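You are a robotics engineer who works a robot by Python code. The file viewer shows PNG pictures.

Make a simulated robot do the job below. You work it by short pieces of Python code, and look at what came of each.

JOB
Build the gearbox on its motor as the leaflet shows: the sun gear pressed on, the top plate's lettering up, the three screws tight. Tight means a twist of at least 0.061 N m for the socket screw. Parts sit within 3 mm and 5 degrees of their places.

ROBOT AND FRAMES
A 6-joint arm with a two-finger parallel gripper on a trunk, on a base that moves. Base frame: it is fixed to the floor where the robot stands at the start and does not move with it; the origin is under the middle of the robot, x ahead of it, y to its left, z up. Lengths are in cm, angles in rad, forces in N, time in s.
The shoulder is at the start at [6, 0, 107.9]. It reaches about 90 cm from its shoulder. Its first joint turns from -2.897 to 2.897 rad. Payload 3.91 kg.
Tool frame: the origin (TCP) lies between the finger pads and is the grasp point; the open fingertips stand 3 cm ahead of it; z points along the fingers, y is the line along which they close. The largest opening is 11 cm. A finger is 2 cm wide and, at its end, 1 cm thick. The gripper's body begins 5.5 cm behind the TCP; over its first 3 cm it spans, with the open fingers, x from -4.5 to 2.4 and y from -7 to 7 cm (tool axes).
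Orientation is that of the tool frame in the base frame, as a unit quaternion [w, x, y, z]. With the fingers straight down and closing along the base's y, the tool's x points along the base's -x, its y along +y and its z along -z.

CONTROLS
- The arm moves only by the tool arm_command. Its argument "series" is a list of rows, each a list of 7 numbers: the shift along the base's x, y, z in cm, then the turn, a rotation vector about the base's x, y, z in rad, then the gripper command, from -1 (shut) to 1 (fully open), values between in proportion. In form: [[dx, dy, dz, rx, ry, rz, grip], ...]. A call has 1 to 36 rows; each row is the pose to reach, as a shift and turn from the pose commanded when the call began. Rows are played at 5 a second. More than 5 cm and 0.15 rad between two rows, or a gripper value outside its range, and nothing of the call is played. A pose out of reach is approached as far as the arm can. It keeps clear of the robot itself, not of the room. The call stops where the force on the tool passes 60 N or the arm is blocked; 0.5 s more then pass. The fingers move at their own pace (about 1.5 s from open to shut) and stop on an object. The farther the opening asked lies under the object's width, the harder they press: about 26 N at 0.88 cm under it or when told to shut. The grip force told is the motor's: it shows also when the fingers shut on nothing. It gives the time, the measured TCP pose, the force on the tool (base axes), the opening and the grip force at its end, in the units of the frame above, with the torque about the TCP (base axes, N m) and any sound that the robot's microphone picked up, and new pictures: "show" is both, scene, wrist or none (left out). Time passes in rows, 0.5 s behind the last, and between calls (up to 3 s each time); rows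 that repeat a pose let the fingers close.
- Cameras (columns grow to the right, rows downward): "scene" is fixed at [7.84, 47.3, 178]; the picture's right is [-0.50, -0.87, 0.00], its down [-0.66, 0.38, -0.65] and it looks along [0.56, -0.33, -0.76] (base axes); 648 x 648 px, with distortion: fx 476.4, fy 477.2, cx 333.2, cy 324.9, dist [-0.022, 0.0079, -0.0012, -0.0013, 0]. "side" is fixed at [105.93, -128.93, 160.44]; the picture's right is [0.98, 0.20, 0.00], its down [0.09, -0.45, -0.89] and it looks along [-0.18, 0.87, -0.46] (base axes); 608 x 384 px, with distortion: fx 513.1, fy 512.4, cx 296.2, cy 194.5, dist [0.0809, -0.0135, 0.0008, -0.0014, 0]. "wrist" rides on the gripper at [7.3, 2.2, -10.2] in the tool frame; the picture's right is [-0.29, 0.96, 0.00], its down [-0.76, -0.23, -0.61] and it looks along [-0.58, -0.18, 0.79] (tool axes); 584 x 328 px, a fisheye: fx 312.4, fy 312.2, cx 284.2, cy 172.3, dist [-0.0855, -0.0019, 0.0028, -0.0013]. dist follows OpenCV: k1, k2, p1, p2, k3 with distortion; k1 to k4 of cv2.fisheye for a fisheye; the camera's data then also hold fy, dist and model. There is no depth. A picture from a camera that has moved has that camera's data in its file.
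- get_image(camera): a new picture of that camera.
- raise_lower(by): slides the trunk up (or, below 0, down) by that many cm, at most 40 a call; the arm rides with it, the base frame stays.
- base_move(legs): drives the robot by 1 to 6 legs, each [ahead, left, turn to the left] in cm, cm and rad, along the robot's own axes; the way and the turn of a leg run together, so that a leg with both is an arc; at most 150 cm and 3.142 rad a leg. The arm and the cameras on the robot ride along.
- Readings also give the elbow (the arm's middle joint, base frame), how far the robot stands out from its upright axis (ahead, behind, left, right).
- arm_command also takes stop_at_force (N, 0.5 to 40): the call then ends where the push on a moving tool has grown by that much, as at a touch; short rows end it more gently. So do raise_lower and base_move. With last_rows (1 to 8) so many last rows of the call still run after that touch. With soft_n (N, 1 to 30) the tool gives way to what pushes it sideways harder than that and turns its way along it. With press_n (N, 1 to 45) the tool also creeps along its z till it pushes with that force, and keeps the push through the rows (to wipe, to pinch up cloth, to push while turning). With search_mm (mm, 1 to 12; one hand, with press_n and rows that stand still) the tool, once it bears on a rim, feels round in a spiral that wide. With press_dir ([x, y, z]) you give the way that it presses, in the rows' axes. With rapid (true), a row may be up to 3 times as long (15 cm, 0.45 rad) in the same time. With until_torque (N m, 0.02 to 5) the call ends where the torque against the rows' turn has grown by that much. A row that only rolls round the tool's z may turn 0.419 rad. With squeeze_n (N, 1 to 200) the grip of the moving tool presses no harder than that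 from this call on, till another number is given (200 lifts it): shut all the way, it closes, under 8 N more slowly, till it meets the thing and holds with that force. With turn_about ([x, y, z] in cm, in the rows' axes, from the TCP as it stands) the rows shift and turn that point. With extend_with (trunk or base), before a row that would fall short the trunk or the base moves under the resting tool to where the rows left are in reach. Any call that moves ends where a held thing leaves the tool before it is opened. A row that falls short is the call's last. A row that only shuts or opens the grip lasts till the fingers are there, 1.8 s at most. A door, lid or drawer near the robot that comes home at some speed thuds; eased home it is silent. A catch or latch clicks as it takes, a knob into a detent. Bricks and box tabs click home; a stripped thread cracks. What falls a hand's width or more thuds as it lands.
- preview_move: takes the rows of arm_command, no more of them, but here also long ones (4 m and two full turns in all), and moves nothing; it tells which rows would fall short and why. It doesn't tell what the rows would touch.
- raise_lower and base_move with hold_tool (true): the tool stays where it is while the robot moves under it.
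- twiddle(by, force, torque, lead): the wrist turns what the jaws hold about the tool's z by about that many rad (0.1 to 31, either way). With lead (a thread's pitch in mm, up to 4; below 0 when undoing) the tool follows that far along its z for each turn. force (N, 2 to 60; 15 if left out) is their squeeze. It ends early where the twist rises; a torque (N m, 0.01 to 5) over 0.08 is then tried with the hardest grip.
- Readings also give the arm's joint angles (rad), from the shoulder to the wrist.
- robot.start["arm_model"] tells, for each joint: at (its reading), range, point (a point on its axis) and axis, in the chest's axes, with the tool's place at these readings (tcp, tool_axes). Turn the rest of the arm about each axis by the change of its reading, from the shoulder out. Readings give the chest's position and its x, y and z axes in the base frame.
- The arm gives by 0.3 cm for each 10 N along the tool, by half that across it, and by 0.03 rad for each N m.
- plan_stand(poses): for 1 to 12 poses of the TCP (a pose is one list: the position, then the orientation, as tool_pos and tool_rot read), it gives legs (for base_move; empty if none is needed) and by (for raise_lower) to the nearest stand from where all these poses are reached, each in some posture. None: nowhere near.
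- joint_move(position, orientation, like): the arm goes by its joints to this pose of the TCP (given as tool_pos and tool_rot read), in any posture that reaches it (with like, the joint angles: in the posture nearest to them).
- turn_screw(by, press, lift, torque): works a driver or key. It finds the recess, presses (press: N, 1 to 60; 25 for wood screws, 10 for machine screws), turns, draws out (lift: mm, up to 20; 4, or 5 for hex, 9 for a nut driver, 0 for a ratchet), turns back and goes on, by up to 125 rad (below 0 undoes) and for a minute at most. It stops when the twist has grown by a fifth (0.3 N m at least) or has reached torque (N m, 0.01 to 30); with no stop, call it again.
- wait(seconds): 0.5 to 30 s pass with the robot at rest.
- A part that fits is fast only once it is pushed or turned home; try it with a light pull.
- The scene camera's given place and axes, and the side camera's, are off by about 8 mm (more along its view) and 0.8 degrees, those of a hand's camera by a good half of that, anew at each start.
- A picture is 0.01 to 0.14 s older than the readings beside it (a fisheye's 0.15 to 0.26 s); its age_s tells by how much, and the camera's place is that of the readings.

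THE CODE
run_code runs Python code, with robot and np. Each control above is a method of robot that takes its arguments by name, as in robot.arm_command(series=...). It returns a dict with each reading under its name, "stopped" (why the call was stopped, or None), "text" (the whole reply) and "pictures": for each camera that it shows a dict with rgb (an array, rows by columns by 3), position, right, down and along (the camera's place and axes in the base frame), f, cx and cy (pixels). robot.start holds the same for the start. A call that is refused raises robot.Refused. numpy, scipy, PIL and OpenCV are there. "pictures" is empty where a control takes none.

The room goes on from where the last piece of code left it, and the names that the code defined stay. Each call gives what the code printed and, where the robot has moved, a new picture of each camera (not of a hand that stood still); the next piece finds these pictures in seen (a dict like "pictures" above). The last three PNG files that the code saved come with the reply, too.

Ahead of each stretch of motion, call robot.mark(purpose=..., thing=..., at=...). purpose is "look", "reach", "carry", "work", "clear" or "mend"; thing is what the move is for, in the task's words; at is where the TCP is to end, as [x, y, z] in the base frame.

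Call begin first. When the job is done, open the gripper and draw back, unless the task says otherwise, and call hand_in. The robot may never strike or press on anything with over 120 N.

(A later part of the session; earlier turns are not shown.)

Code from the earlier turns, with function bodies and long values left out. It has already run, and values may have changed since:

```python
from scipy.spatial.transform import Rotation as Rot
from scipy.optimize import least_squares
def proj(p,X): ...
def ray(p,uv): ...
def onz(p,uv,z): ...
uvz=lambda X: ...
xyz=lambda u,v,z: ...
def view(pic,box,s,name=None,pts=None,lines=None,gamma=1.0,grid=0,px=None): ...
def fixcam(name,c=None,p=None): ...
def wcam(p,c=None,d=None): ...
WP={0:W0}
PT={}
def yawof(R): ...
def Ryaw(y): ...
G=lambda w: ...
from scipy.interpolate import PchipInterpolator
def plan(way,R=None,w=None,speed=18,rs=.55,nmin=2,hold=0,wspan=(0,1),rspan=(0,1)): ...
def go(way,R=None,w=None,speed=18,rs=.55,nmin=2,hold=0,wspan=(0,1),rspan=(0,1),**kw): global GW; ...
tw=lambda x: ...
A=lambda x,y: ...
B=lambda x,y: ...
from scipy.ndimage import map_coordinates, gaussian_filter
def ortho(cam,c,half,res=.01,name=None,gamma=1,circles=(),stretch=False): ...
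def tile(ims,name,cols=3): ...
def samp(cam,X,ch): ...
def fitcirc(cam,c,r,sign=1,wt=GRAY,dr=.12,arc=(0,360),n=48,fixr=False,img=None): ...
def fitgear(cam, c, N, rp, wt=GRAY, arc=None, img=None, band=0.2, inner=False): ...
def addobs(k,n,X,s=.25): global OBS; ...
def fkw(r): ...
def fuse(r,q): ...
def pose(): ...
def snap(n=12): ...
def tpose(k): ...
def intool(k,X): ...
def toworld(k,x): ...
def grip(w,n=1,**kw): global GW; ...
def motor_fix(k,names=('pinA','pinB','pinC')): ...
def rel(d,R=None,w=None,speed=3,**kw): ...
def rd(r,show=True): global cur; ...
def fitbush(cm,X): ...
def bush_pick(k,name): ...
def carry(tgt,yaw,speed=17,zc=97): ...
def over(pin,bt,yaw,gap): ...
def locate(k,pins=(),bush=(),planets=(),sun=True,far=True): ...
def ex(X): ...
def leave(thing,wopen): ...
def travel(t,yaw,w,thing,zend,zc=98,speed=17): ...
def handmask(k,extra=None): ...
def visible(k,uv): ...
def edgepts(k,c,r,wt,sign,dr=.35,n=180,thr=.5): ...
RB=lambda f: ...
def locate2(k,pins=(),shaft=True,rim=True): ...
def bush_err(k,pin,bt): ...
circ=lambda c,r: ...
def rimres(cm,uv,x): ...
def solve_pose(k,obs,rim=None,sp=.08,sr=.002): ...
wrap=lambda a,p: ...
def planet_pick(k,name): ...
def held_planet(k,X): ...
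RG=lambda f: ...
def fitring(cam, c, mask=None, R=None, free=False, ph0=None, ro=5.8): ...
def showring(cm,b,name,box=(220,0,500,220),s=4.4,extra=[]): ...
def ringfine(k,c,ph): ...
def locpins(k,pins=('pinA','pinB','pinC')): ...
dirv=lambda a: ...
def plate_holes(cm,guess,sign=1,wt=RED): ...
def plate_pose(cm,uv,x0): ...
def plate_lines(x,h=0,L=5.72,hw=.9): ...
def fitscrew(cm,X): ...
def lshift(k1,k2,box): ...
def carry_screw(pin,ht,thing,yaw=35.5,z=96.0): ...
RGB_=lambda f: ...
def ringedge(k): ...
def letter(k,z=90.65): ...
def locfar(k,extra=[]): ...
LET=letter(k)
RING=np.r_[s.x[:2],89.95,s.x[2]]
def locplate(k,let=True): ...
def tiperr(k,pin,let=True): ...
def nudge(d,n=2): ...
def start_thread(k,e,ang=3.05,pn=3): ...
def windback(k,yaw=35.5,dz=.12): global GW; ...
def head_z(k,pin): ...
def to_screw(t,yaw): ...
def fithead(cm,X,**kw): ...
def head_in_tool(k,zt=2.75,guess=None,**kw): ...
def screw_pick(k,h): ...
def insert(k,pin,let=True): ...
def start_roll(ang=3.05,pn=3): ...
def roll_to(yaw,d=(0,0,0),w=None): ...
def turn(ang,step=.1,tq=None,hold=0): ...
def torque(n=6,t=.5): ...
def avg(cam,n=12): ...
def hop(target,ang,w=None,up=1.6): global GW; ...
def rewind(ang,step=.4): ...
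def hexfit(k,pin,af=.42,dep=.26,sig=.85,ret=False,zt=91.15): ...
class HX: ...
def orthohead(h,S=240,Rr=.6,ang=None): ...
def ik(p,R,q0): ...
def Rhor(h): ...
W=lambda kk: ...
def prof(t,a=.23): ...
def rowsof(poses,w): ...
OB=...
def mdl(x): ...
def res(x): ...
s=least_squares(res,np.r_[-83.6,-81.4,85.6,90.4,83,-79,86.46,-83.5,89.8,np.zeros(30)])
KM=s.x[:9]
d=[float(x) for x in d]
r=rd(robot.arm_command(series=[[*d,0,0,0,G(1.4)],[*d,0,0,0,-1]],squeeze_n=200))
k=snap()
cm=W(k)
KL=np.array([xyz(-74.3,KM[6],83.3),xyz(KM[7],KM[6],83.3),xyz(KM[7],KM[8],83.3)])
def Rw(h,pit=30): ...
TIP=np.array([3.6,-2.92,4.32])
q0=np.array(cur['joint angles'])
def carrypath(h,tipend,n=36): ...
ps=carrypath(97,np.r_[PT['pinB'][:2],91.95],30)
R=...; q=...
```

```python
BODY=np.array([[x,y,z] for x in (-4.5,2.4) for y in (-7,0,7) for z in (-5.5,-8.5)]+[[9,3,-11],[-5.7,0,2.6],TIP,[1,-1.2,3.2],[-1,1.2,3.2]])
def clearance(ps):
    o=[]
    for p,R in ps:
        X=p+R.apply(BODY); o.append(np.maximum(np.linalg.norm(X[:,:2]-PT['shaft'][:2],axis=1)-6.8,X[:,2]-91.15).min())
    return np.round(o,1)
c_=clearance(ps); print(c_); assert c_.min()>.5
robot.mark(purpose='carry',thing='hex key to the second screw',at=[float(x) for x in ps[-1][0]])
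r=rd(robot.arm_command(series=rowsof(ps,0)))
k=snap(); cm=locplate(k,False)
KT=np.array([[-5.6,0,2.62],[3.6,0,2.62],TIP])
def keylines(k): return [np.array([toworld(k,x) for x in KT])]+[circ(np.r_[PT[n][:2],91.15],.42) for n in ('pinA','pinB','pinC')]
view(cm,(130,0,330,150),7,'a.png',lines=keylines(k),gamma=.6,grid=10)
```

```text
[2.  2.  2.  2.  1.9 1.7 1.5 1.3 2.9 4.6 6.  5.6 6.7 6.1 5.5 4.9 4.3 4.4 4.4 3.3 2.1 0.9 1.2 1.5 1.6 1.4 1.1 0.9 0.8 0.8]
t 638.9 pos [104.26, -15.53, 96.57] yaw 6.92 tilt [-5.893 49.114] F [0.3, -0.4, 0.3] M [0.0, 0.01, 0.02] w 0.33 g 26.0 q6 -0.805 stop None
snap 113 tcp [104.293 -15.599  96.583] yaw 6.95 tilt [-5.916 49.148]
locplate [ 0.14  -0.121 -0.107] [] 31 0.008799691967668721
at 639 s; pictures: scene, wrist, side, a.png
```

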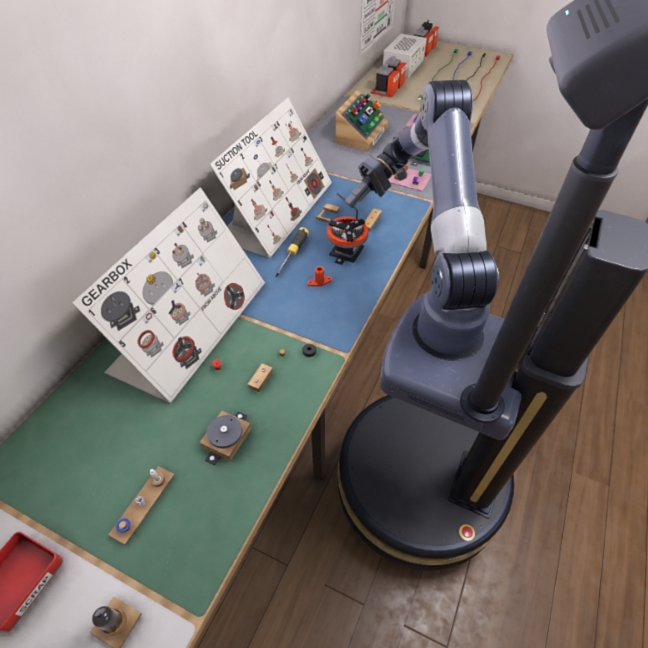

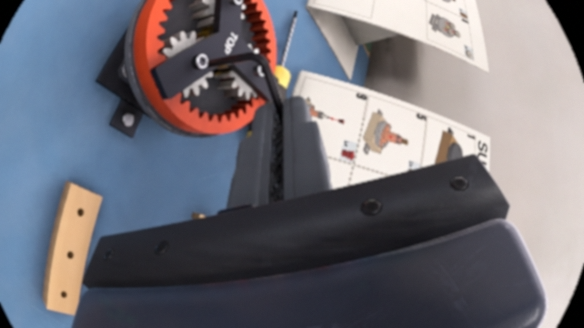

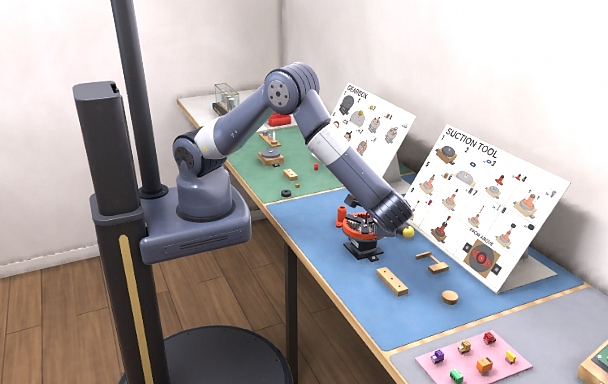

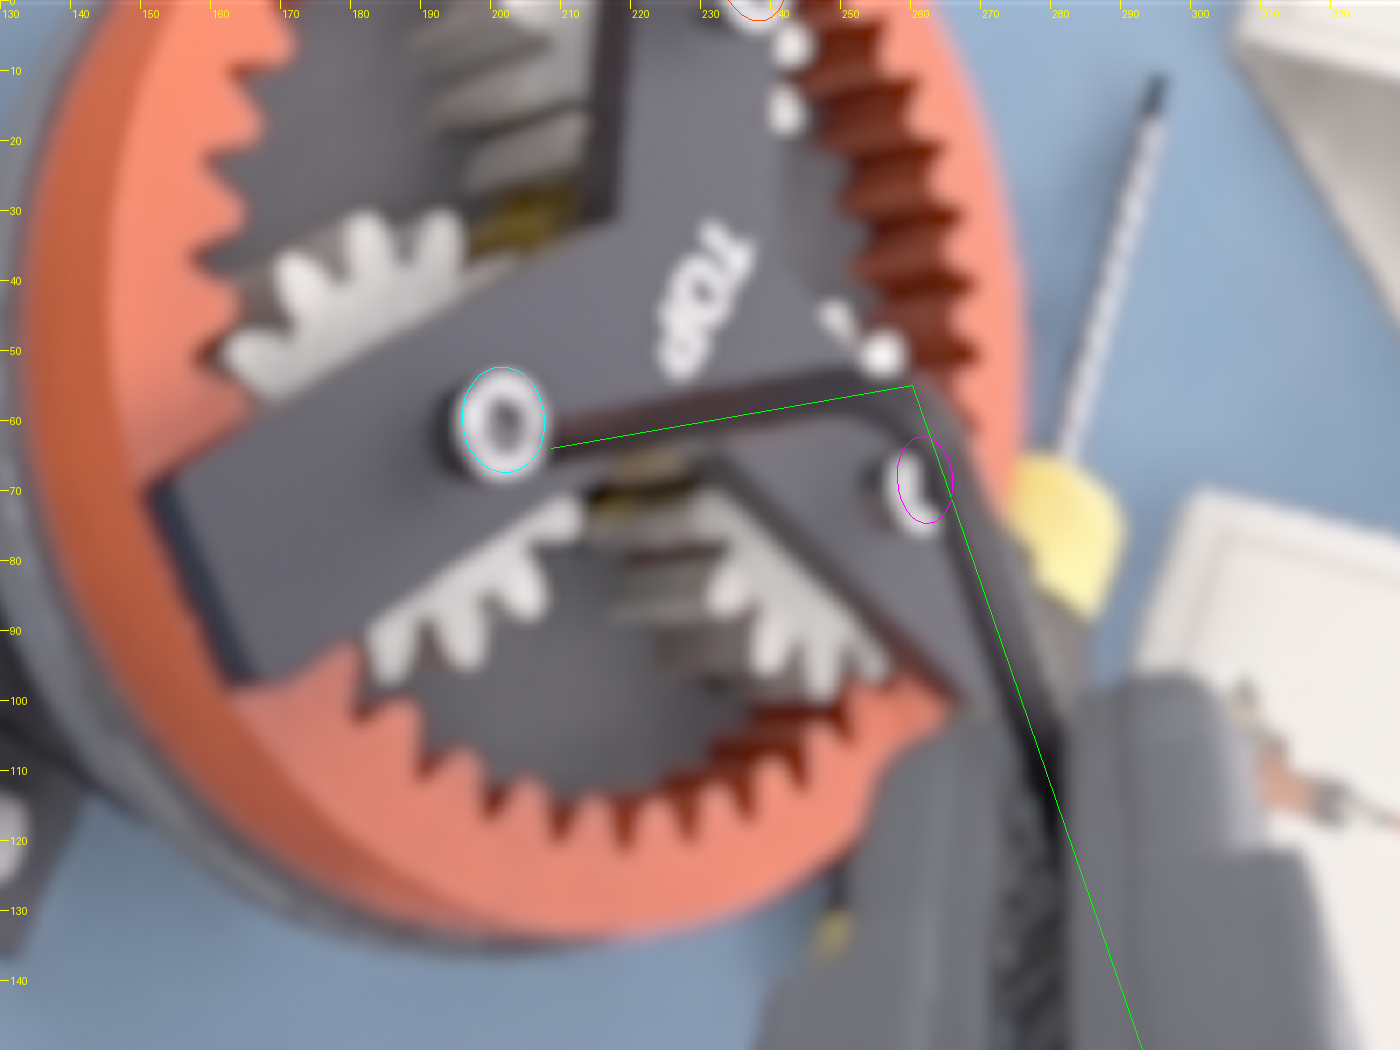

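```python
def armline(k,TIP,BEND,ts=(.15,.3,.45,.6,.72)):
    cm=W(k); g=cm['f32']@np.array([.2,.5,.3]); o=[]
    for t in ts:
        xs=np.linspace(-.5,.5,101); pr=np.mean([map_coordinates(g,proj(cm,[toworld(k,TIP+(BEND-TIP)*(t+dt)+[x,0,0]) for x in xs]).T[::-1],order=3) for dt in np.linspace(-.06,.06,5)],0)
        dg=np.gradient(pr); a=np.argmin(dg[:50]); b=50+np.argmax(dg[50:]); o.append(((xs[a]+xs[b])/2,xs[b]-xs[a]))
    return np.array(o).T
BEND=np.array([3.6,0,2.62])
print(armline(112,TIP,BEND)); print(armline(113,TIP,BEND))
# pose of picture 112 from the rest
ob=dict(a=(280,48.3),b=(293,92.3),c=(220,96.3),e=(292,41),f=(304.7,81.3)); m=mdl(KM)
s=least_squares(lambda d:np.concatenate([(proj(wcam(WP[112],None,d),m[n])[0]-uv)/.5 for n,uv in ob.items()]+[d[:3]/.09,d[3:]/.003]),np.zeros(6)); WP[112]['d']=s.x; print(s.x,[intool(112,x) for x in KL])
def lockey(k,heads=(),let=True):
    q=WP[k]; q['d']=np.zeros(6)
    for it in range(3):
        cm=wcam(q); obs=[]
        for n in heads:
            X=np.r_[PT[n][:2],91.15]; b=fitcirc(cm,X,.41,-1,[0,0,1],dr=.25 if it==0 else .12); obs.append((X,proj(cm,b[0])[0],.3))
        if let and it: obs.append((LET,proj(cm,letter(k))[0],.4))
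        uv=ringedge(k)
        def res(d):
            c=wcam(q,None,d); r=[(proj(c,o[0])[0]-o[1])/o[2] for o in obs]
            if len(uv)>3: r.append((np.linalg.norm(onz(c,uv,RING[2])[:,:2]-RING[:2],axis=1)-RING[3])/.12)
            return np.concatenate(r+[d[:3]/.09,d[3:]/.003])
        s=least_squares(res,q['d'],x_scale=[.1]*3+[.002]*3,loss='soft_l1'); q['d']=s.x
    print('lockey',s.x,s.fun[:2*len(obs)].round(1),len(uv)); return wcam(q)
cm=lockey(113,['pinB']); print('tip',toworld(113,TIP),PT['pinB'])
SC=fixcam('scene',None,avg('scene')); uv=proj(SC,toworld(113,BEND))[0]
tile([view(SC,(uv[0]-22,uv[1]-25,uv[0]+28,uv[1]+25),12,gamma=.6),view(SC,(uv[0]-22,uv[1]-25,uv[0]+28,uv[1]+25),12,gamma=.6,lines=keylines(113))],'a.png')
```

```text
[[0.03  0.03  0.025 0.03  0.03 ]
 [0.42  0.42  0.41  0.42  0.42 ]]
[[0.045 0.045 0.12  0.045 0.05 ]
 [0.37  0.37  0.48  0.37  0.36 ]]
[-0.086 -0.046 -0.015  0.    -0.001 -0.001] [array([-5.567,  0.065,  2.637]), array([3.595, 0.096, 2.665]), array([ 3.599, -2.838,  4.374])]
lockey [ 0.102 -0.122 -0.095 -0.001 -0.002 -0.001] [ 0.3 -0.8 -1.1  1.7] 31
tip [100.568 -13.914  91.772] [100.33  -13.725  90.294]
at 639 s; pictures: a.png
```

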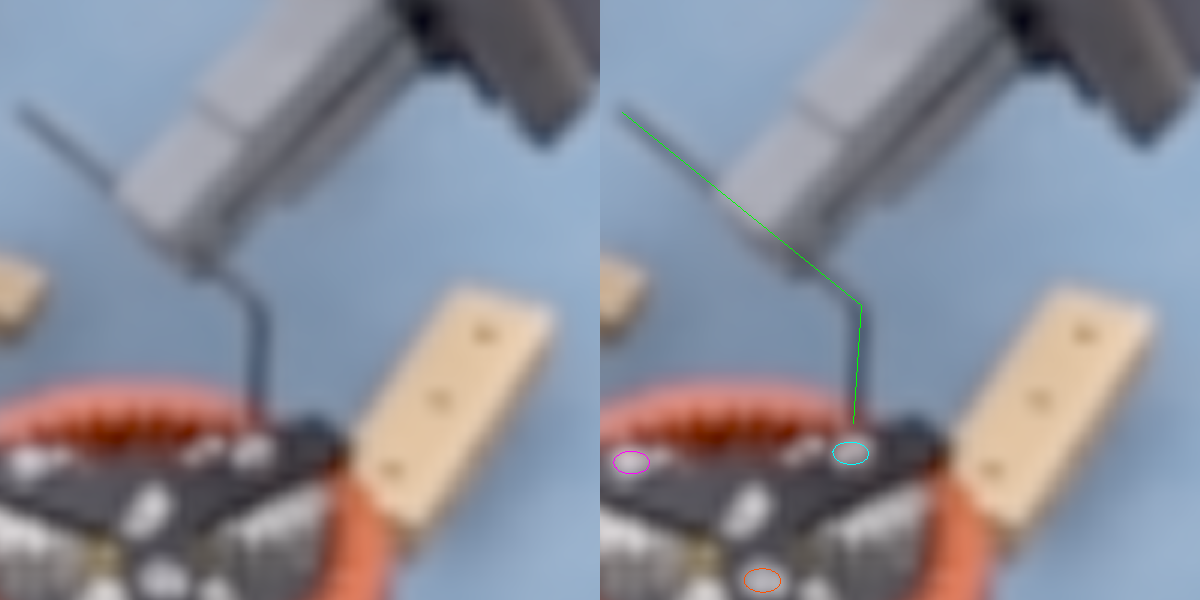

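```python
TIP=np.array([3.64,-2.93,4.34]); BEND=np.array([3.64,0,2.65]); KT=np.array([[-5.56,0,2.63],BEND,TIP])
def sceneoff(k,pin):
    SC=fixcam('scene',None,avg('scene',16)); g=SC['f32'].mean(2); o=[]; rt=np.array(SC['right'],float); xs=np.linspace(-.7,.7,57)
    for t in (.4,.5,.6,.7):
        X=toworld(k,TIP+(BEND-TIP)*t); pr=map_coordinates(g,proj(SC,X+xs[:,None]*rt).T[::-1],order=3); w=np.clip((pr.max()+pr.min())/2-pr,0,None); o.append((w@xs)/w.sum())
    hs=[]
    for n in ('pinA','pinB','pinC'):
        X=np.r_[PT[n][:2],91.15]; pr=map_coordinates(g,proj(SC,X+xs[:,None]*rt).T[::-1],order=3); w=np.clip(pr-(pr.max()+pr.min())/2,0,None)*(abs(xs)<.55); hs.append((w@xs)/w.sum())
    print('scene: key vs model',np.round(o,2),'heads vs model',np.round(hs,2)); uv=proj(SC,toworld(k,BEND))[0]
    return view(SC,(uv[0]-22,uv[1]-20,uv[0]+18,uv[1]+30),12,gamma=.6)
def keycheck(pin,heads,let=True):
    global k
    k=snap(); cm=lockey(k,heads,let); t=toworld(k,TIP); e=t-np.r_[PT[pin][:2],91.15]; print('tip - head top',e); print('arm',armline(k,TIP,BEND))
    tile([view(cm,(180,35,280,95),10,gamma=.6),view(cm,(180,35,280,95),10,gamma=.6,lines=keylines(k))],'a.png',1); sceneoff(k,pin).save('b.png'); return e
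sceneoff(113,'pinB')
e=toworld(113,TIP)-np.r_[PT['pinB'][:2],91.15]; print(e)
r=nudge([-e[0]*.85,-e[1]*.85,-.3],3)
e=keycheck('pinB',[])
```

```text
scene: key vs model [-0.01 -0.02 -0.01 -0.01] heads vs model [-0.06 -0.02  0.06]
[ 0.197 -0.181  0.603]
t 639.7 pos [103.98, -15.37, 96.33] yaw 6.92 tilt [-5.893 49.114] F [-0.5, 0.1, -0.3] M [0.0, -0.01, 0.0] w 0.33 g 26.0 q6 -0.813 stop None
snap 114 tcp [104.107 -15.435  96.299] yaw 6.91 tilt [-5.88  49.137]
lockey [ 0.139 -0.179 -0.072  0.    -0.001 -0.   ] [-1.6  0.8] 29
tip - head top [ 0.044 -0.068  0.347]
arm [[0.005 0.005 0.    0.005 0.005]
 [0.39  0.35  0.34  0.39  0.37 ]]
scene: key vs model [-0.   -0.02 -0.03 -0.03] heads vs model [-0.05 -0.03  0.06]
at 640 s; pictures: scene, wrist, side, a.png, b.png
```

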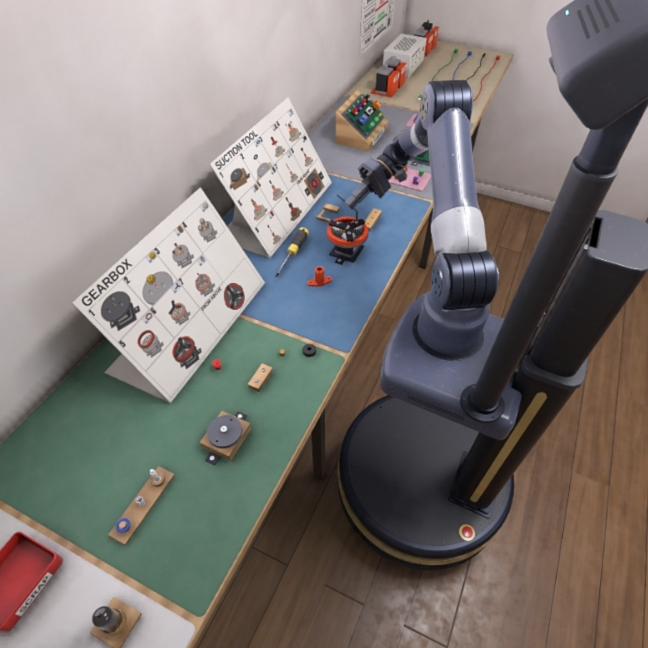

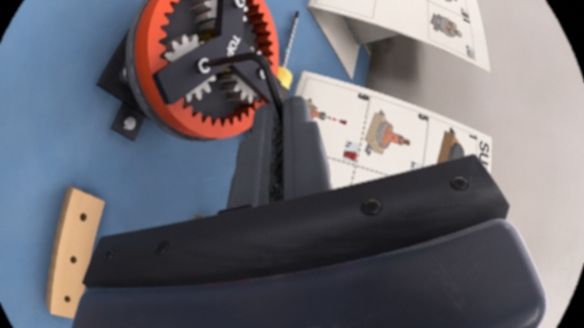

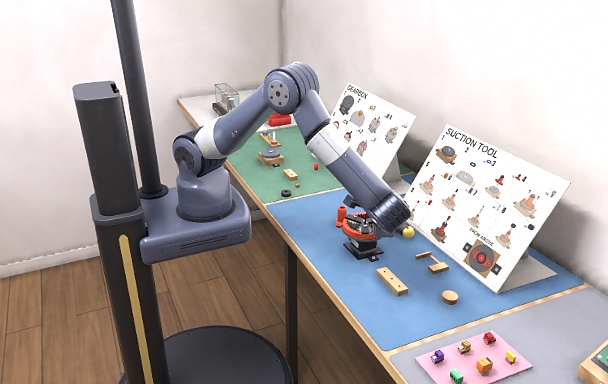

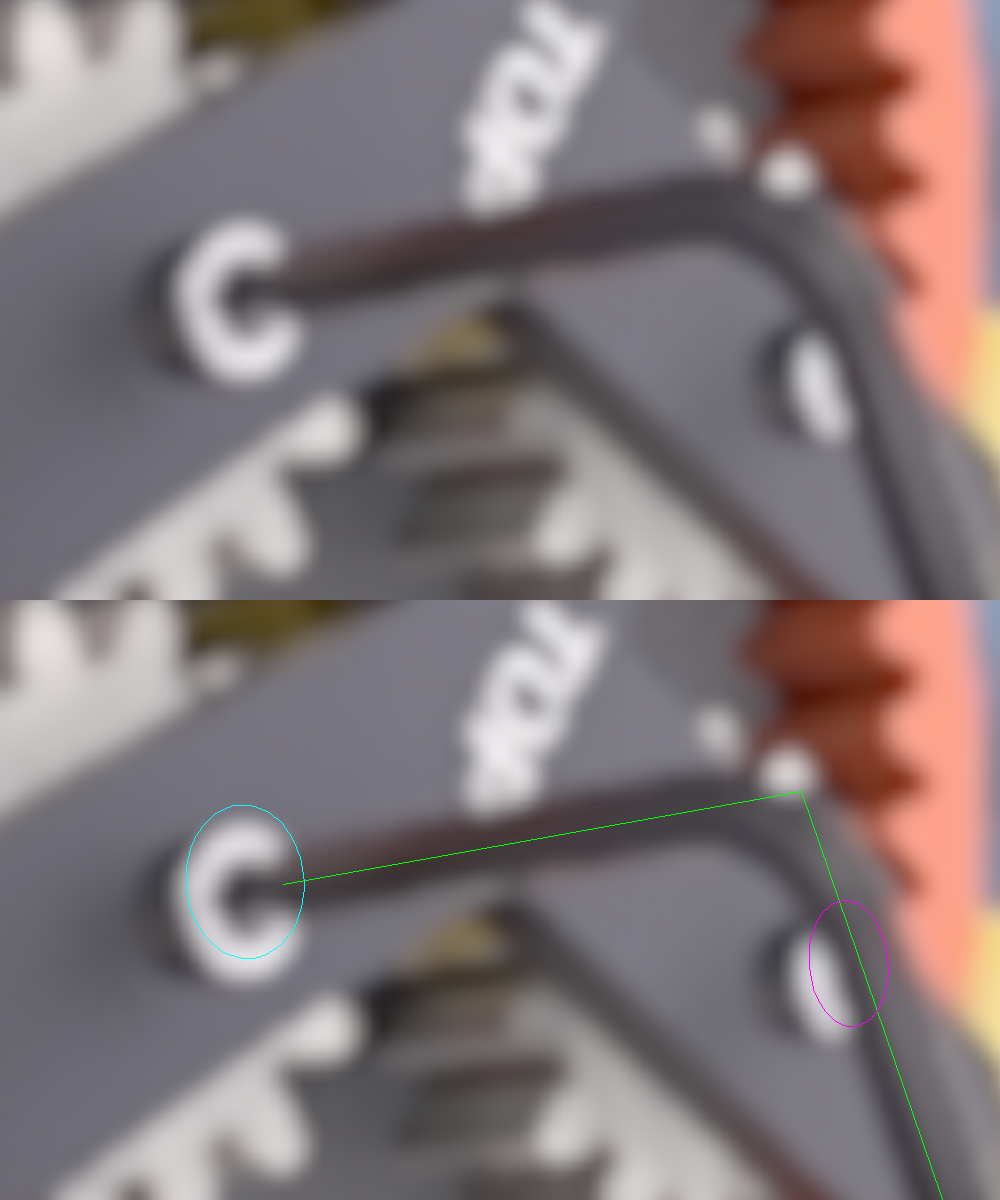

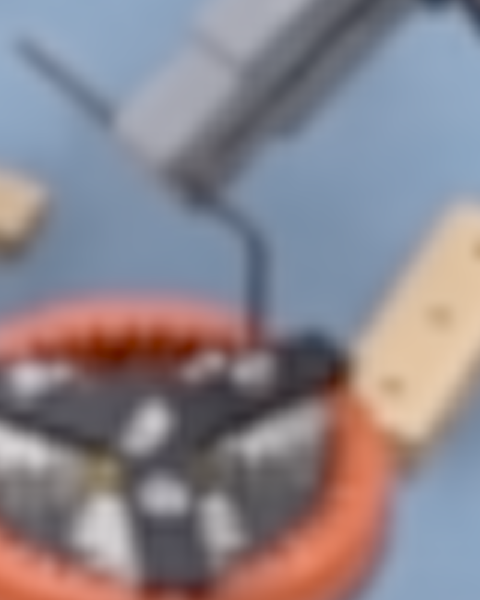

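```python
def headarc(cm,X,r0=.42):
    g=cm['f32'][...,2]; X=np.array(X,float); v=X[:2]-np.array(cm['position'])[:2]; a0=np.arctan2(v[1],v[0]); an=a0+np.radians(np.linspace(55,305,36)); dirs=np.c_[np.cos(an),np.sin(an),0*an]
    for dr in (.24,.12,.1):
        rs=np.linspace(r0-dr,r0+dr,61); pts=[]
        for d in dirs:
            pr=map_coordinates(g,proj(cm,X+rs[:,None]*d).T[::-1],order=3); pts.append(X+rs[np.argmin(np.gradient(pr))]*d)
        pts=np.array(pts); s=least_squares(lambda c:np.r_[np.linalg.norm(pts[:,:2]-c[:2],axis=1)-c[2],(c[2]-r0)*2],np.r_[X[:2],r0],loss='soft_l1',f_scale=.02); X=np.r_[s.x[:2],X[2]]
    return X,s.x[2],np.std(s.fun)
def lockey(k,heads=(),let=True):
    q=WP[k]; q['d']=np.r_[DK,0,0,0]
    for it in range(3):
        cm=wcam(q); obs=[]
        for n in heads:
            X=np.r_[PT[n][:2],91.15]; b=headarc(cm,X); obs.append((X,proj(cm,b[0])[0],.08))
        if let and it: obs.append((LET,proj(cm,letter(k))[0],.6))
        uv=ringedge(k)
        def res(d):
            c=wcam(q,None,d); r=[(proj(c,o[0])[0]-o[1])/o[2] for o in obs]
            if len(uv)>3: r.append((np.linalg.norm(onz(c,uv,RING[2])[:,:2]-RING[:2],axis=1)-RING[3])/.2)
            return np.concatenate(r+[d[:3]/.09,d[3:]/.003])
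        s=least_squares(res,q['d'],x_scale=[.1]*3+[.002]*3); q['d']=s.x
    print('lockey',s.x,s.fun[:2*len(obs)].round(1),len(uv),'r',b[1:]); return wcam(q)
DK=np.array([.08,-.12,-.08])
for kk in (113,114): lockey(kk,['pinB']); print(toworld(kk,TIP)-np.r_[PT['pinB'][:2],91.15])
sceneoff(114,'pinB')
```

```text
lockey [ 0.099 -0.08  -0.107 -0.002 -0.001 -0.001] [ 0.1 -0.1 -1.   1.4] 31 r (np.float64(0.42194774154238346), np.float64(0.009401826146262759))
[ 0.193 -0.143  0.591]
lockey [ 0.051 -0.084 -0.106 -0.001 -0.001 -0.002] [ 0.  -0.3 -1.2  3. ] 29 r (np.float64(0.4201005022917282), np.float64(0.011943227209538896))
[-0.038  0.025  0.308]
scene: key vs model [0.03 0.02 0.01 0.  ] heads vs model [-0.05 -0.03  0.06]
at 640 s; pictures: none, as the robot has not moved
```

```python
p,R=pose(); robot.mark(purpose='work',thing='second screw, with the hex key',at=[float(p[0]),float(p[1]),float(p[2]-.6)])
r=rd(robot.arm_command(series=[[0,0,0,0,0,0,-1]]*2,press_n=4,search_mm=1.2,press_dir=[0,0,-1]))
e=keycheck('pinB',['pinB'])
```

```text
t 657.4 pos [104.18, -15.65, 95.48] yaw 4.00 tilt [-3.839 50.018] F [1.5, 1.8, 2.9] M [0.11, 0.04, -0.12] w 0.33 g 26.2 q6 -0.805 stop None
    ['mean force: [1.15, 0.37, 3.88]', 'the tool went since the first touch: [0.1, -0.23, -0.49]']
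snap 115 tcp [104.173 -15.697  95.452] yaw 3.93 tilt [-3.758 50.093]
lockey [ 0.056 -0.049 -0.151 -0.003 -0.001 -0.001] [ 0.1 -0.2 -0.4  1.9] 22 r (np.float64(0.42100700457773393), np.float64(0.012359337484866539))
tip - head top [ 0.057  0.105 -0.474]
arm [[ 0.035  0.02   0.     0.03  -0.035]
 [ 0.41   0.38   0.38   0.48   0.35 ]]
scene: key vs model [0.23 0.16 0.15 0.14] heads vs model [-0.06 -0.1   0.07]
at 657 s; pictures: scene, wrist, side, a.png, b.png
```

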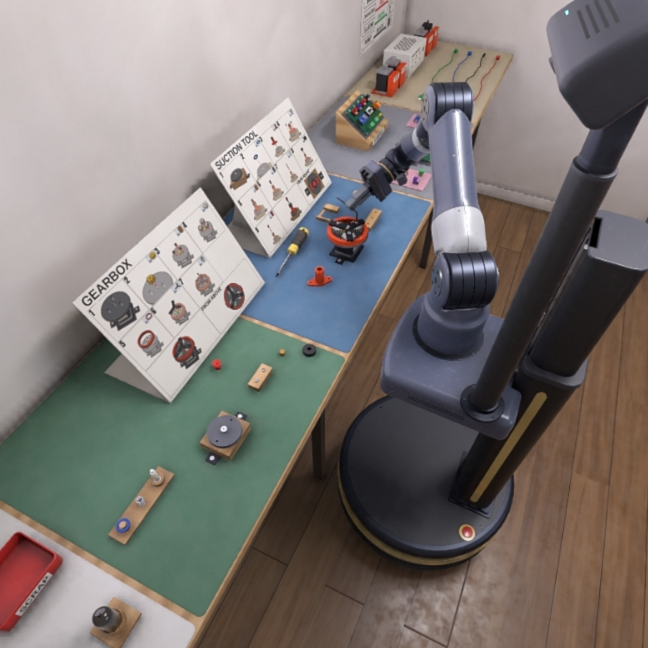

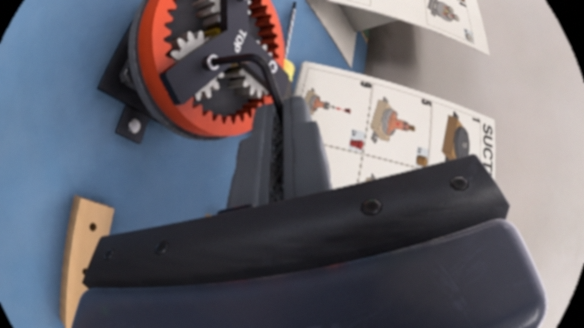

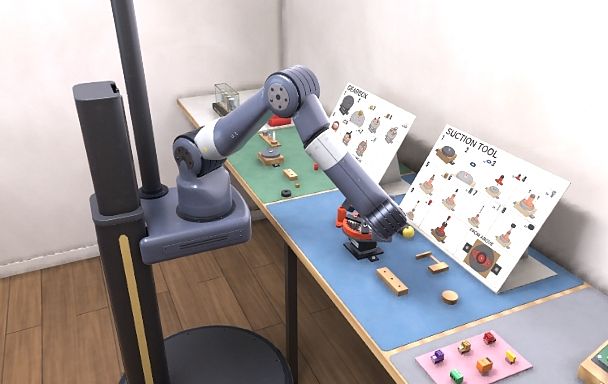

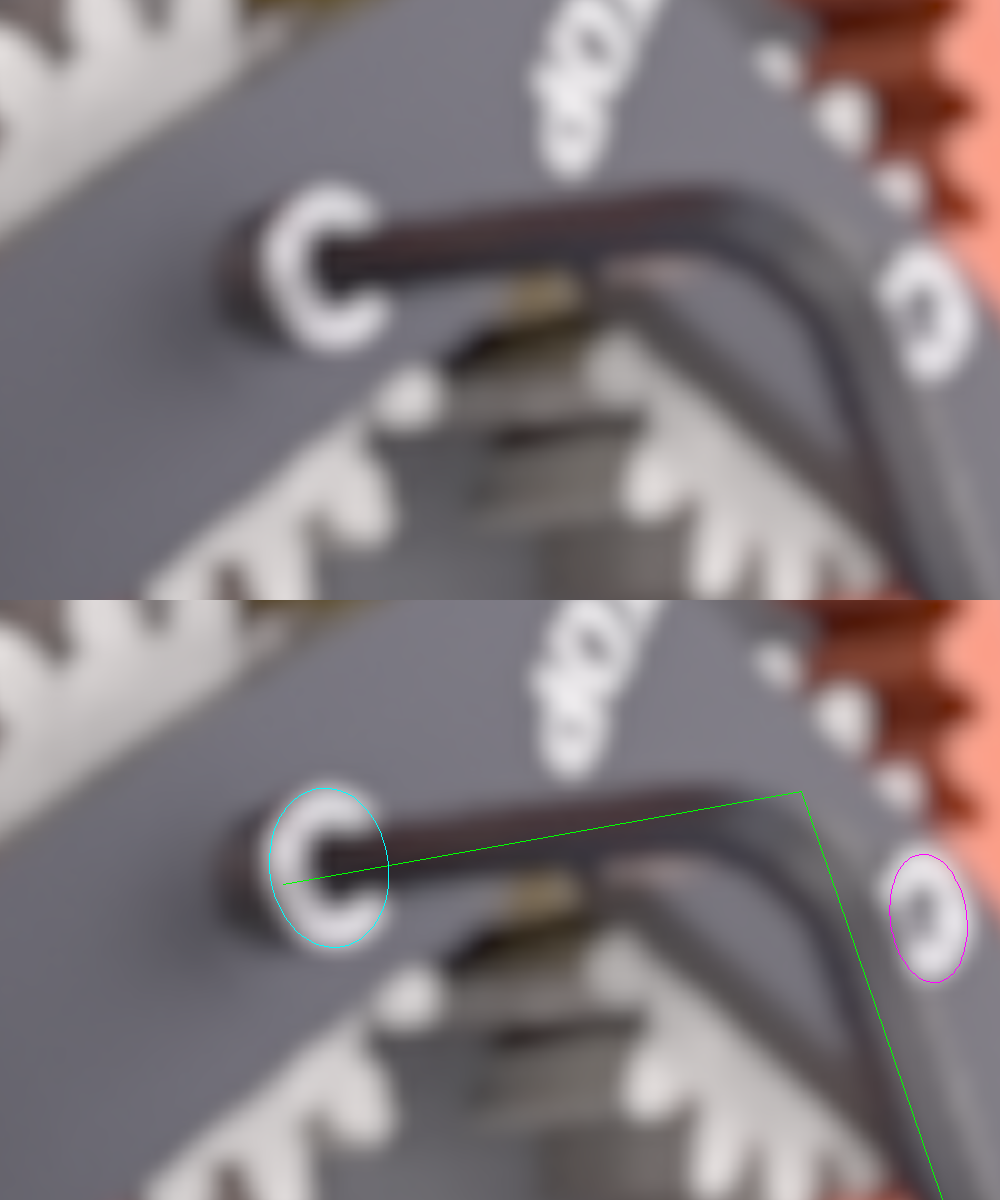

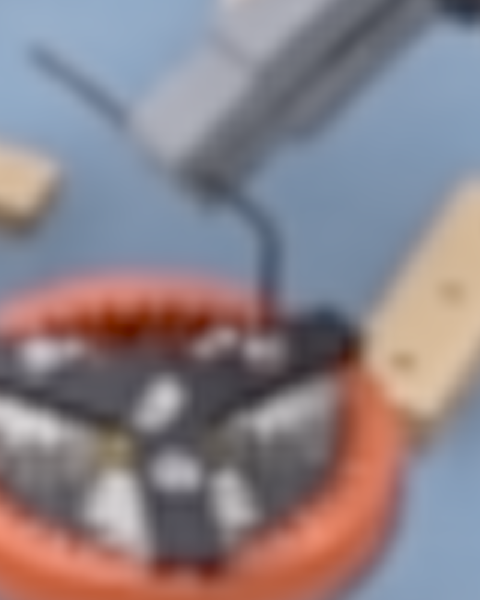

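```python
G0=np.array([0,0,2.64])
def keypts(x):
    # x: dx,dz, roll(about x), phi(about y), tilt(about z)
    return G0+[x[0],0,x[1]]+Rot.from_rotvec(x[2:5]).apply(np.array([[-5.56,0,0],[3.64,0,0],[3.64,-2.93,1.69]]))
def centre(cam,g,A_,B_,t,half,mode):
    a,b=proj(cam,[A_+(B_-A_)*(t-.04),A_+(B_-A_)*(t+.04)]); d=(b-a)/np.linalg.norm(b-a); n=np.array([-d[1],d[0]]); c=(a+b)/2; xs=np.linspace(-half,half,121)
    pr=np.mean([map_coordinates(g,(c+d*j+xs[:,None]*n).T[::-1],order=3) for j in (-1,0,1)],0); dg=np.gradient(pr)
    i=np.argmin(dg[:60]); j=60+np.argmax(dg[60:]); return c+n*(xs[i]+xs[j])/2,xs[j]-xs[i],min(-dg[i],dg[j])
def linedist(cam,A_,B_,uv):
    o=np.array(cam['position']); n=np.cross(A_-o,B_-o); n/=np.linalg.norm(n); return (ray(cam,uv)@n)*cam['f']
SCS={}
def keyfit(k,pin,x0=None,show=True):
    if k not in SCS: SCS[k]=fixcam('scene',None,avg('scene',16))
    SC=SCS[k]; cm=W(k); gw=cm['f32']@np.array([.2,.5,.3]); gs=SC['f32'].mean(2); x=np.zeros(5) if x0 is None else np.array(x0)
    p,R=tpose(k); Wd=lambda x:p+R.apply(keypts(x))
    for it in range(3):
        L,Bn,T=Wd(x); ob=[]
        for t in np.linspace(.22,.72,9):
            c,w,s_=centre(cm,gw,T,Bn,t,8,0)
            if 5.5<w<8.8: ob.append((cm,1,c,.4))
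        for t in np.linspace(.12,.26,6):
            c,w,s_=centre(cm,gw,Bn,L,t,9,0)
            if 7.5<w<11.5: ob.append((cm,0,c,.6))
        for t in np.linspace(.45,.75,4): ob.append((SC,1,centre(SC,gs,T,Bn,t,2.6,0)[0]-SOFF,.15))
        for t in np.linspace(.68,.94,6): ob.append((SC,0,centre(SC,gs,Bn,L,t,2.8,0)[0]-SOFF,.2))
        def res(x):
            L,Bn,T=Wd(x); return np.r_[[linedist(c,Bn,T if a else L,uv)[0]/sg for c,a,uv,sg in ob],x/[.15,.06,.1,.2,.012]]
        s=least_squares(res,x,loss='soft_l1'); x=s.x
    L,Bn,T=Wd(x); hd=np.r_[PT[pin][:2],91.15]; up=(Bn-T)/np.linalg.norm(Bn-T)
    print('key in hand: dx,dz',x[:2],'roll,phi,tilt deg',np.degrees(x[2:]),'n',len(ob),'rms %.2f'%np.sqrt(np.mean(s.fun**2)))
    print(' tip-head',T-hd,'lean deg',np.degrees(up[:2]),'long arm heading %.1f'%np.degrees(np.arctan2(*(L-Bn)[1::-1])))
    if show:
        uv=proj(SC,Bn)[0]; Ls=[np.array([L,Bn,T]),circ(hd,.42)]
        tile([view(cm,(185,35,305,125),7,gamma=.6,lines=Ls),view(SC,(uv[0]-26,uv[1]-26,uv[0]+22,uv[1]+26),12,gamma=.6,lines=Ls)],'a.png',2)
    return x
SOFF=np.zeros(2)
SC=fixcam('scene',None,avg('scene',16)); gs=SC['f32'].mean(2)
for n in ('pinA','pinC'):
    c=proj(SC,np.r_[PT[n][:2],91.1])[0]; gx,gy=np.meshgrid(np.linspace(-2,2,41),np.linspace(-2,2,41)); a=map_coordinates(gs,[gy+c[1],gx+c[0]],order=3); w=np.clip(a-(a.max()+a.min())/2,0,None); print(n,(w*gx).sum()/w.sum(),(w*gy).sum()/w.sum())
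KX=keyfit(115,'pinB')
```

```text
pinA -0.16428949531678746 -0.3239087752368954
pinC 0.2273540871150285 -0.11763317849521047
key in hand: dx,dz [ 0.014 -0.036] roll,phi,tilt deg [-2.496  3.029 -0.485] n 21 rms 1.42
 tip-head [-0.014  0.021 -0.382] lean deg [ 1.993 -3.383] long arm heading 6.8
at 657 s; pictures: a.png
```

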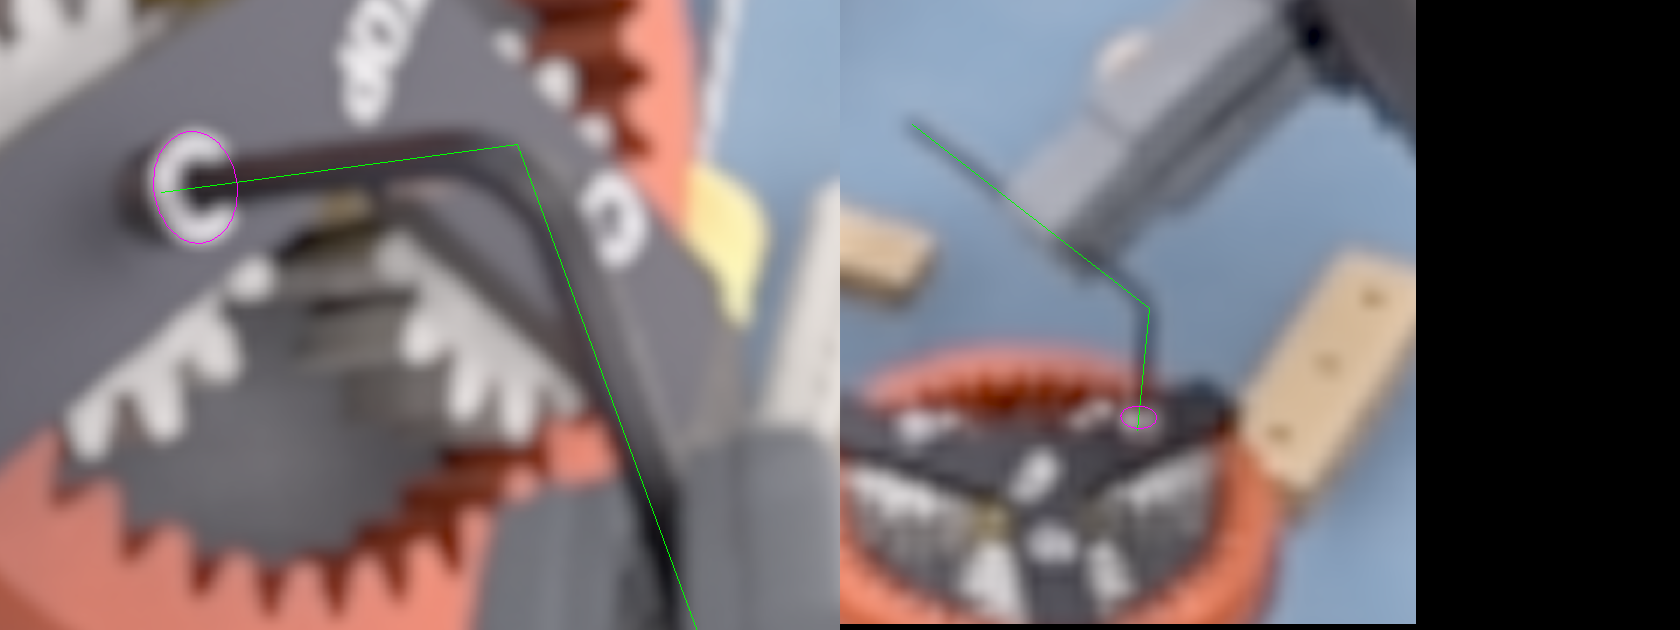

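```python
def twist(r,pin):
    F=np.array(r['force']); rr=(np.r_[PT[pin][:2],91.0]-np.array(r['tool_pos']))/100
    return r['moment'][2]-np.cross(rr,F)[2]
def swing(pin,deg,d=(0,0,0),step=2.5):
    p,R=pose(); c=np.r_[PT[pin][:2],91.0]-WP[k]['d'][:3]; n=int(max(2,np.ceil(abs(deg)/step))); ps=[]
    for i in range(1,n+1):
        Q=Rot.from_euler('z',-deg*i/n,degrees=True); ps.append((c+Q.apply(p-c)+np.array(d)*i/n,Q*R))
    r=rd(robot.arm_command(series=rowsof(ps,0))); print('  twist about the screw %.3f'%twist(r,pin)); return r
def look(pin):
    global k,KX
    k=snap(); lockey(k,[pin]); KX=keyfit(k,pin,KX)
r=swing('pinB',13,(0,0,.06)); look('pinB')
```

```text
t 659.0 pos [103.59, -16.42, 95.54] yaw -10.30 tilt [ 8.678 49.435] F [1.1, 4.3, 2.8] M [0.13, -0.03, -0.11] w 0.33 g 26.3 q6 -0.801 stop None
  twist about the screw 0.060
snap 116 tcp [103.633 -16.436  95.484] yaw -10.22 tilt [ 8.608 49.419]
lockey [-0.006 -0.114 -0.147 -0.002 -0.001 -0.   ] [-0.  -0.1 -0.8  1.2] 15 r (np.float64(0.42286637575591346), np.float64(0.010348706032710025))
key in hand: dx,dz [0.023 0.005] roll,phi,tilt deg [ 0.199  3.011 -0.726] n 15 rms 0.34
 tip-head [-0.011 -0.024 -0.389] lean deg [ 1.258 -0.997] long arm heading -7.2
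at 659 s; pictures: scene, wrist, side, a.png
```

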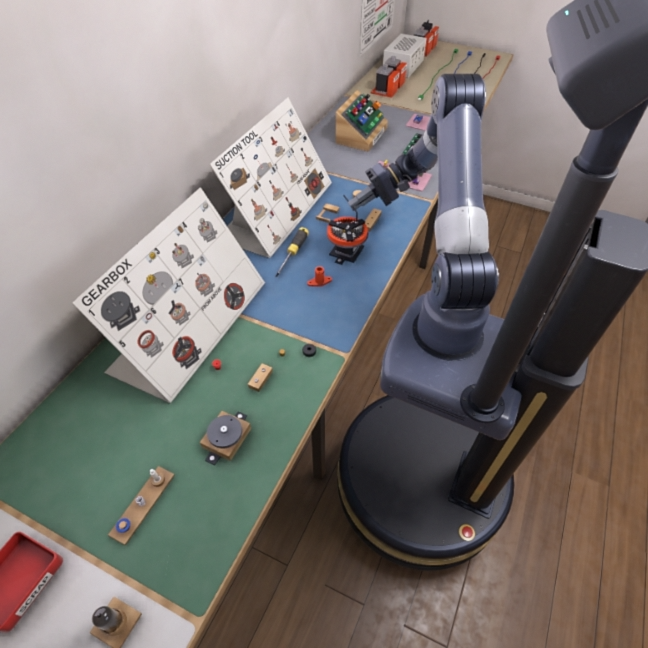

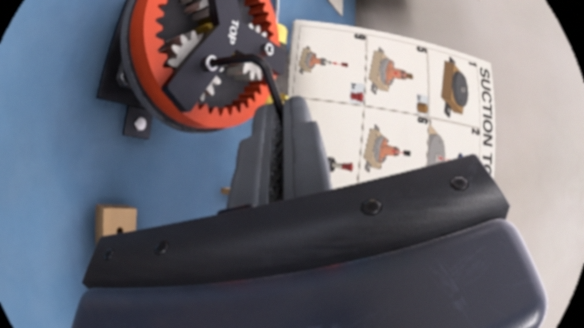

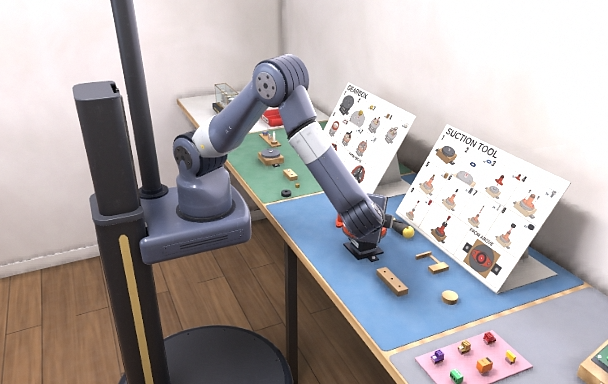

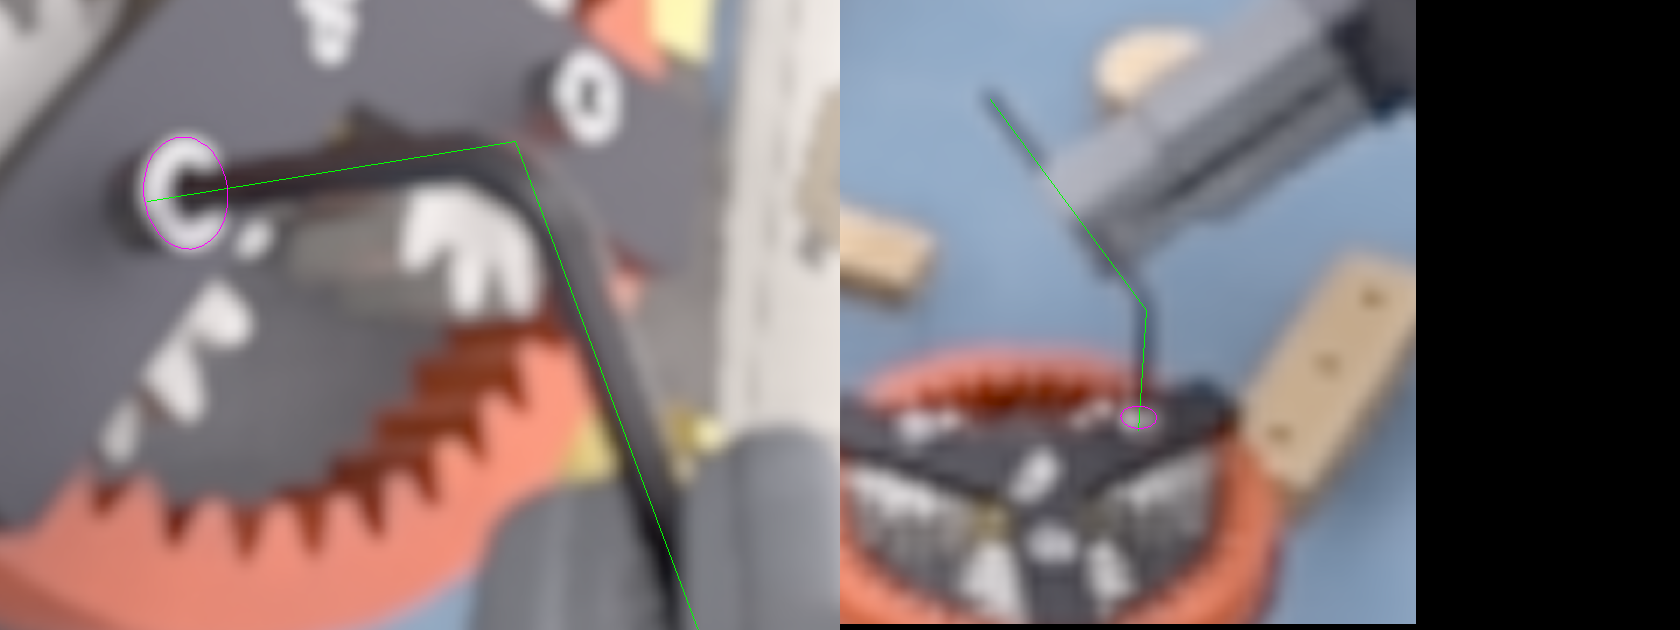

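```python
def relief(r,g=.012):
    F=np.array(r['force']); return np.clip(np.r_[F[:2]*g,(F[2]-1)*g*1.5],-.08,.08)
for i in range(2):
    r=swing('pinB',11,relief(r))
    if twist(r,'pinB')>.105 or 'sound' in r['text'] or 'heard' in r['text'] or np.linalg.norm(r['force'])>8: break
look('pinB')
```

```text
t 660.4 pos [103.06, -16.86, 95.47] yaw -21.06 tilt [17.872 46.997] F [2.3, 3.8, 3.0] M [0.11, -0.08, -0.06] w 0.33 g 26.8 q6 -0.826 stop None
  twist about the screw 0.116
snap 117 tcp [103.082 -16.982  95.471] yaw -21.14 tilt [17.945 46.975]
lockey [-0.033 -0.083 -0.18  -0.003 -0.     0.001] [ 0.1 -0.1 -1.4  1.2] 12 r (np.float64(0.4220417515998413), np.float64(0.01109683132287594))
key in hand: dx,dz [ 0.003 -0.055] roll,phi,tilt deg [2.286 3.267 0.523] n 24 rms 0.42
 tip-head [-0.08  -0.079 -0.328] lean deg [2.648 0.21 ] long arm heading -18.5
at 660 s; pictures: scene, wrist, side, a.png
```

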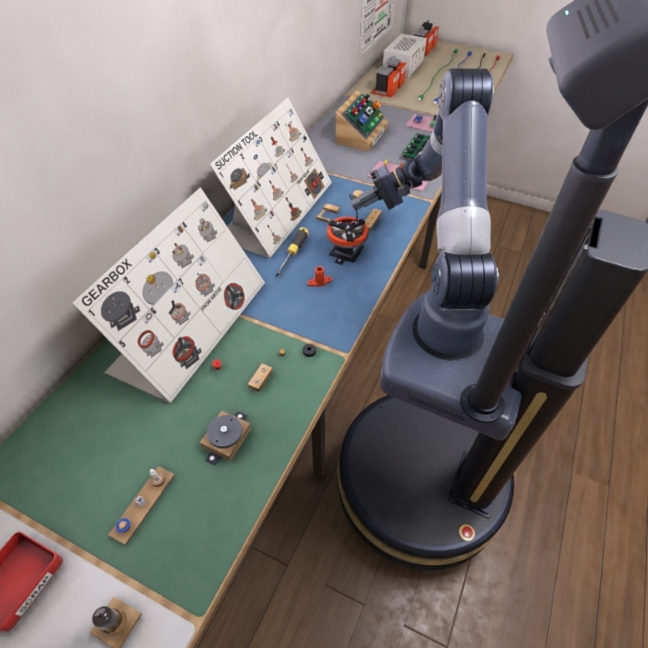

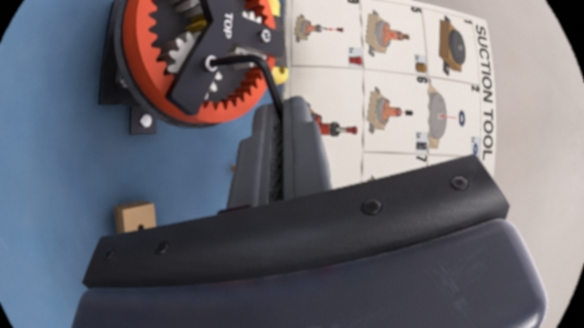

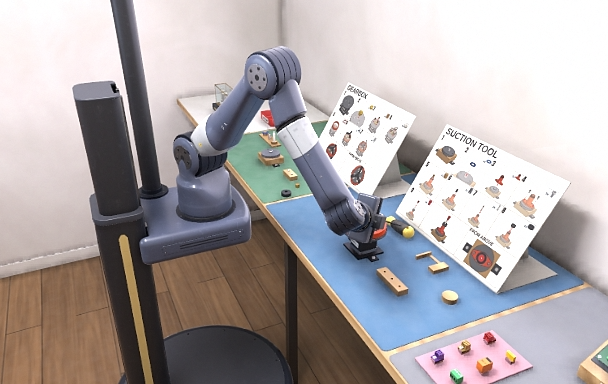

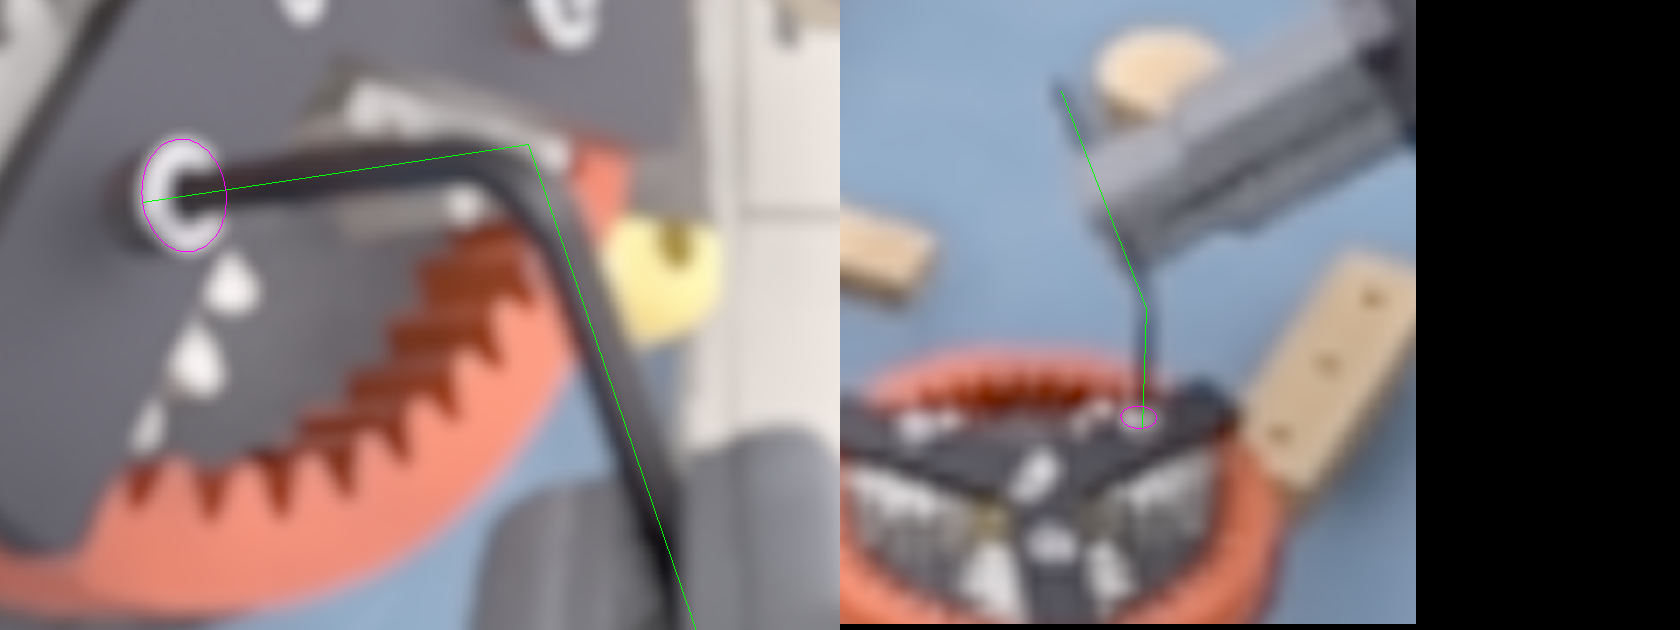

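```python
def meantwist(pin,n=5):
    T=[]
    for i in range(n):
        r=robot.wait(seconds=.5); q=dict(r); q['force']=(np.array(r['mean force'])*2+r['force'])/3; T.append(twist(q,pin))
    rd(r); print('twist',np.round(T,3),'mean %.3f +- %.3f'%(np.mean(T),.026/np.sqrt(n))); return np.mean(T),r
T,r=meantwist('pinB')
```

```text
t 662.9 pos [103.06, -16.91, 95.46] yaw -21.04 tilt [17.736 47.025] F [2.3, 3.9, 2.4] M [0.13, 0.01, -0.08] w 0.33 g 25.7 q6 -0.824 stop None
    ['mean force: [2.78, 3.56, 2.74]']
twist [0.155 0.066 0.137 0.099 0.104] mean 0.112 +- 0.012
at 663 s; pictures: scene, wrist, side
```

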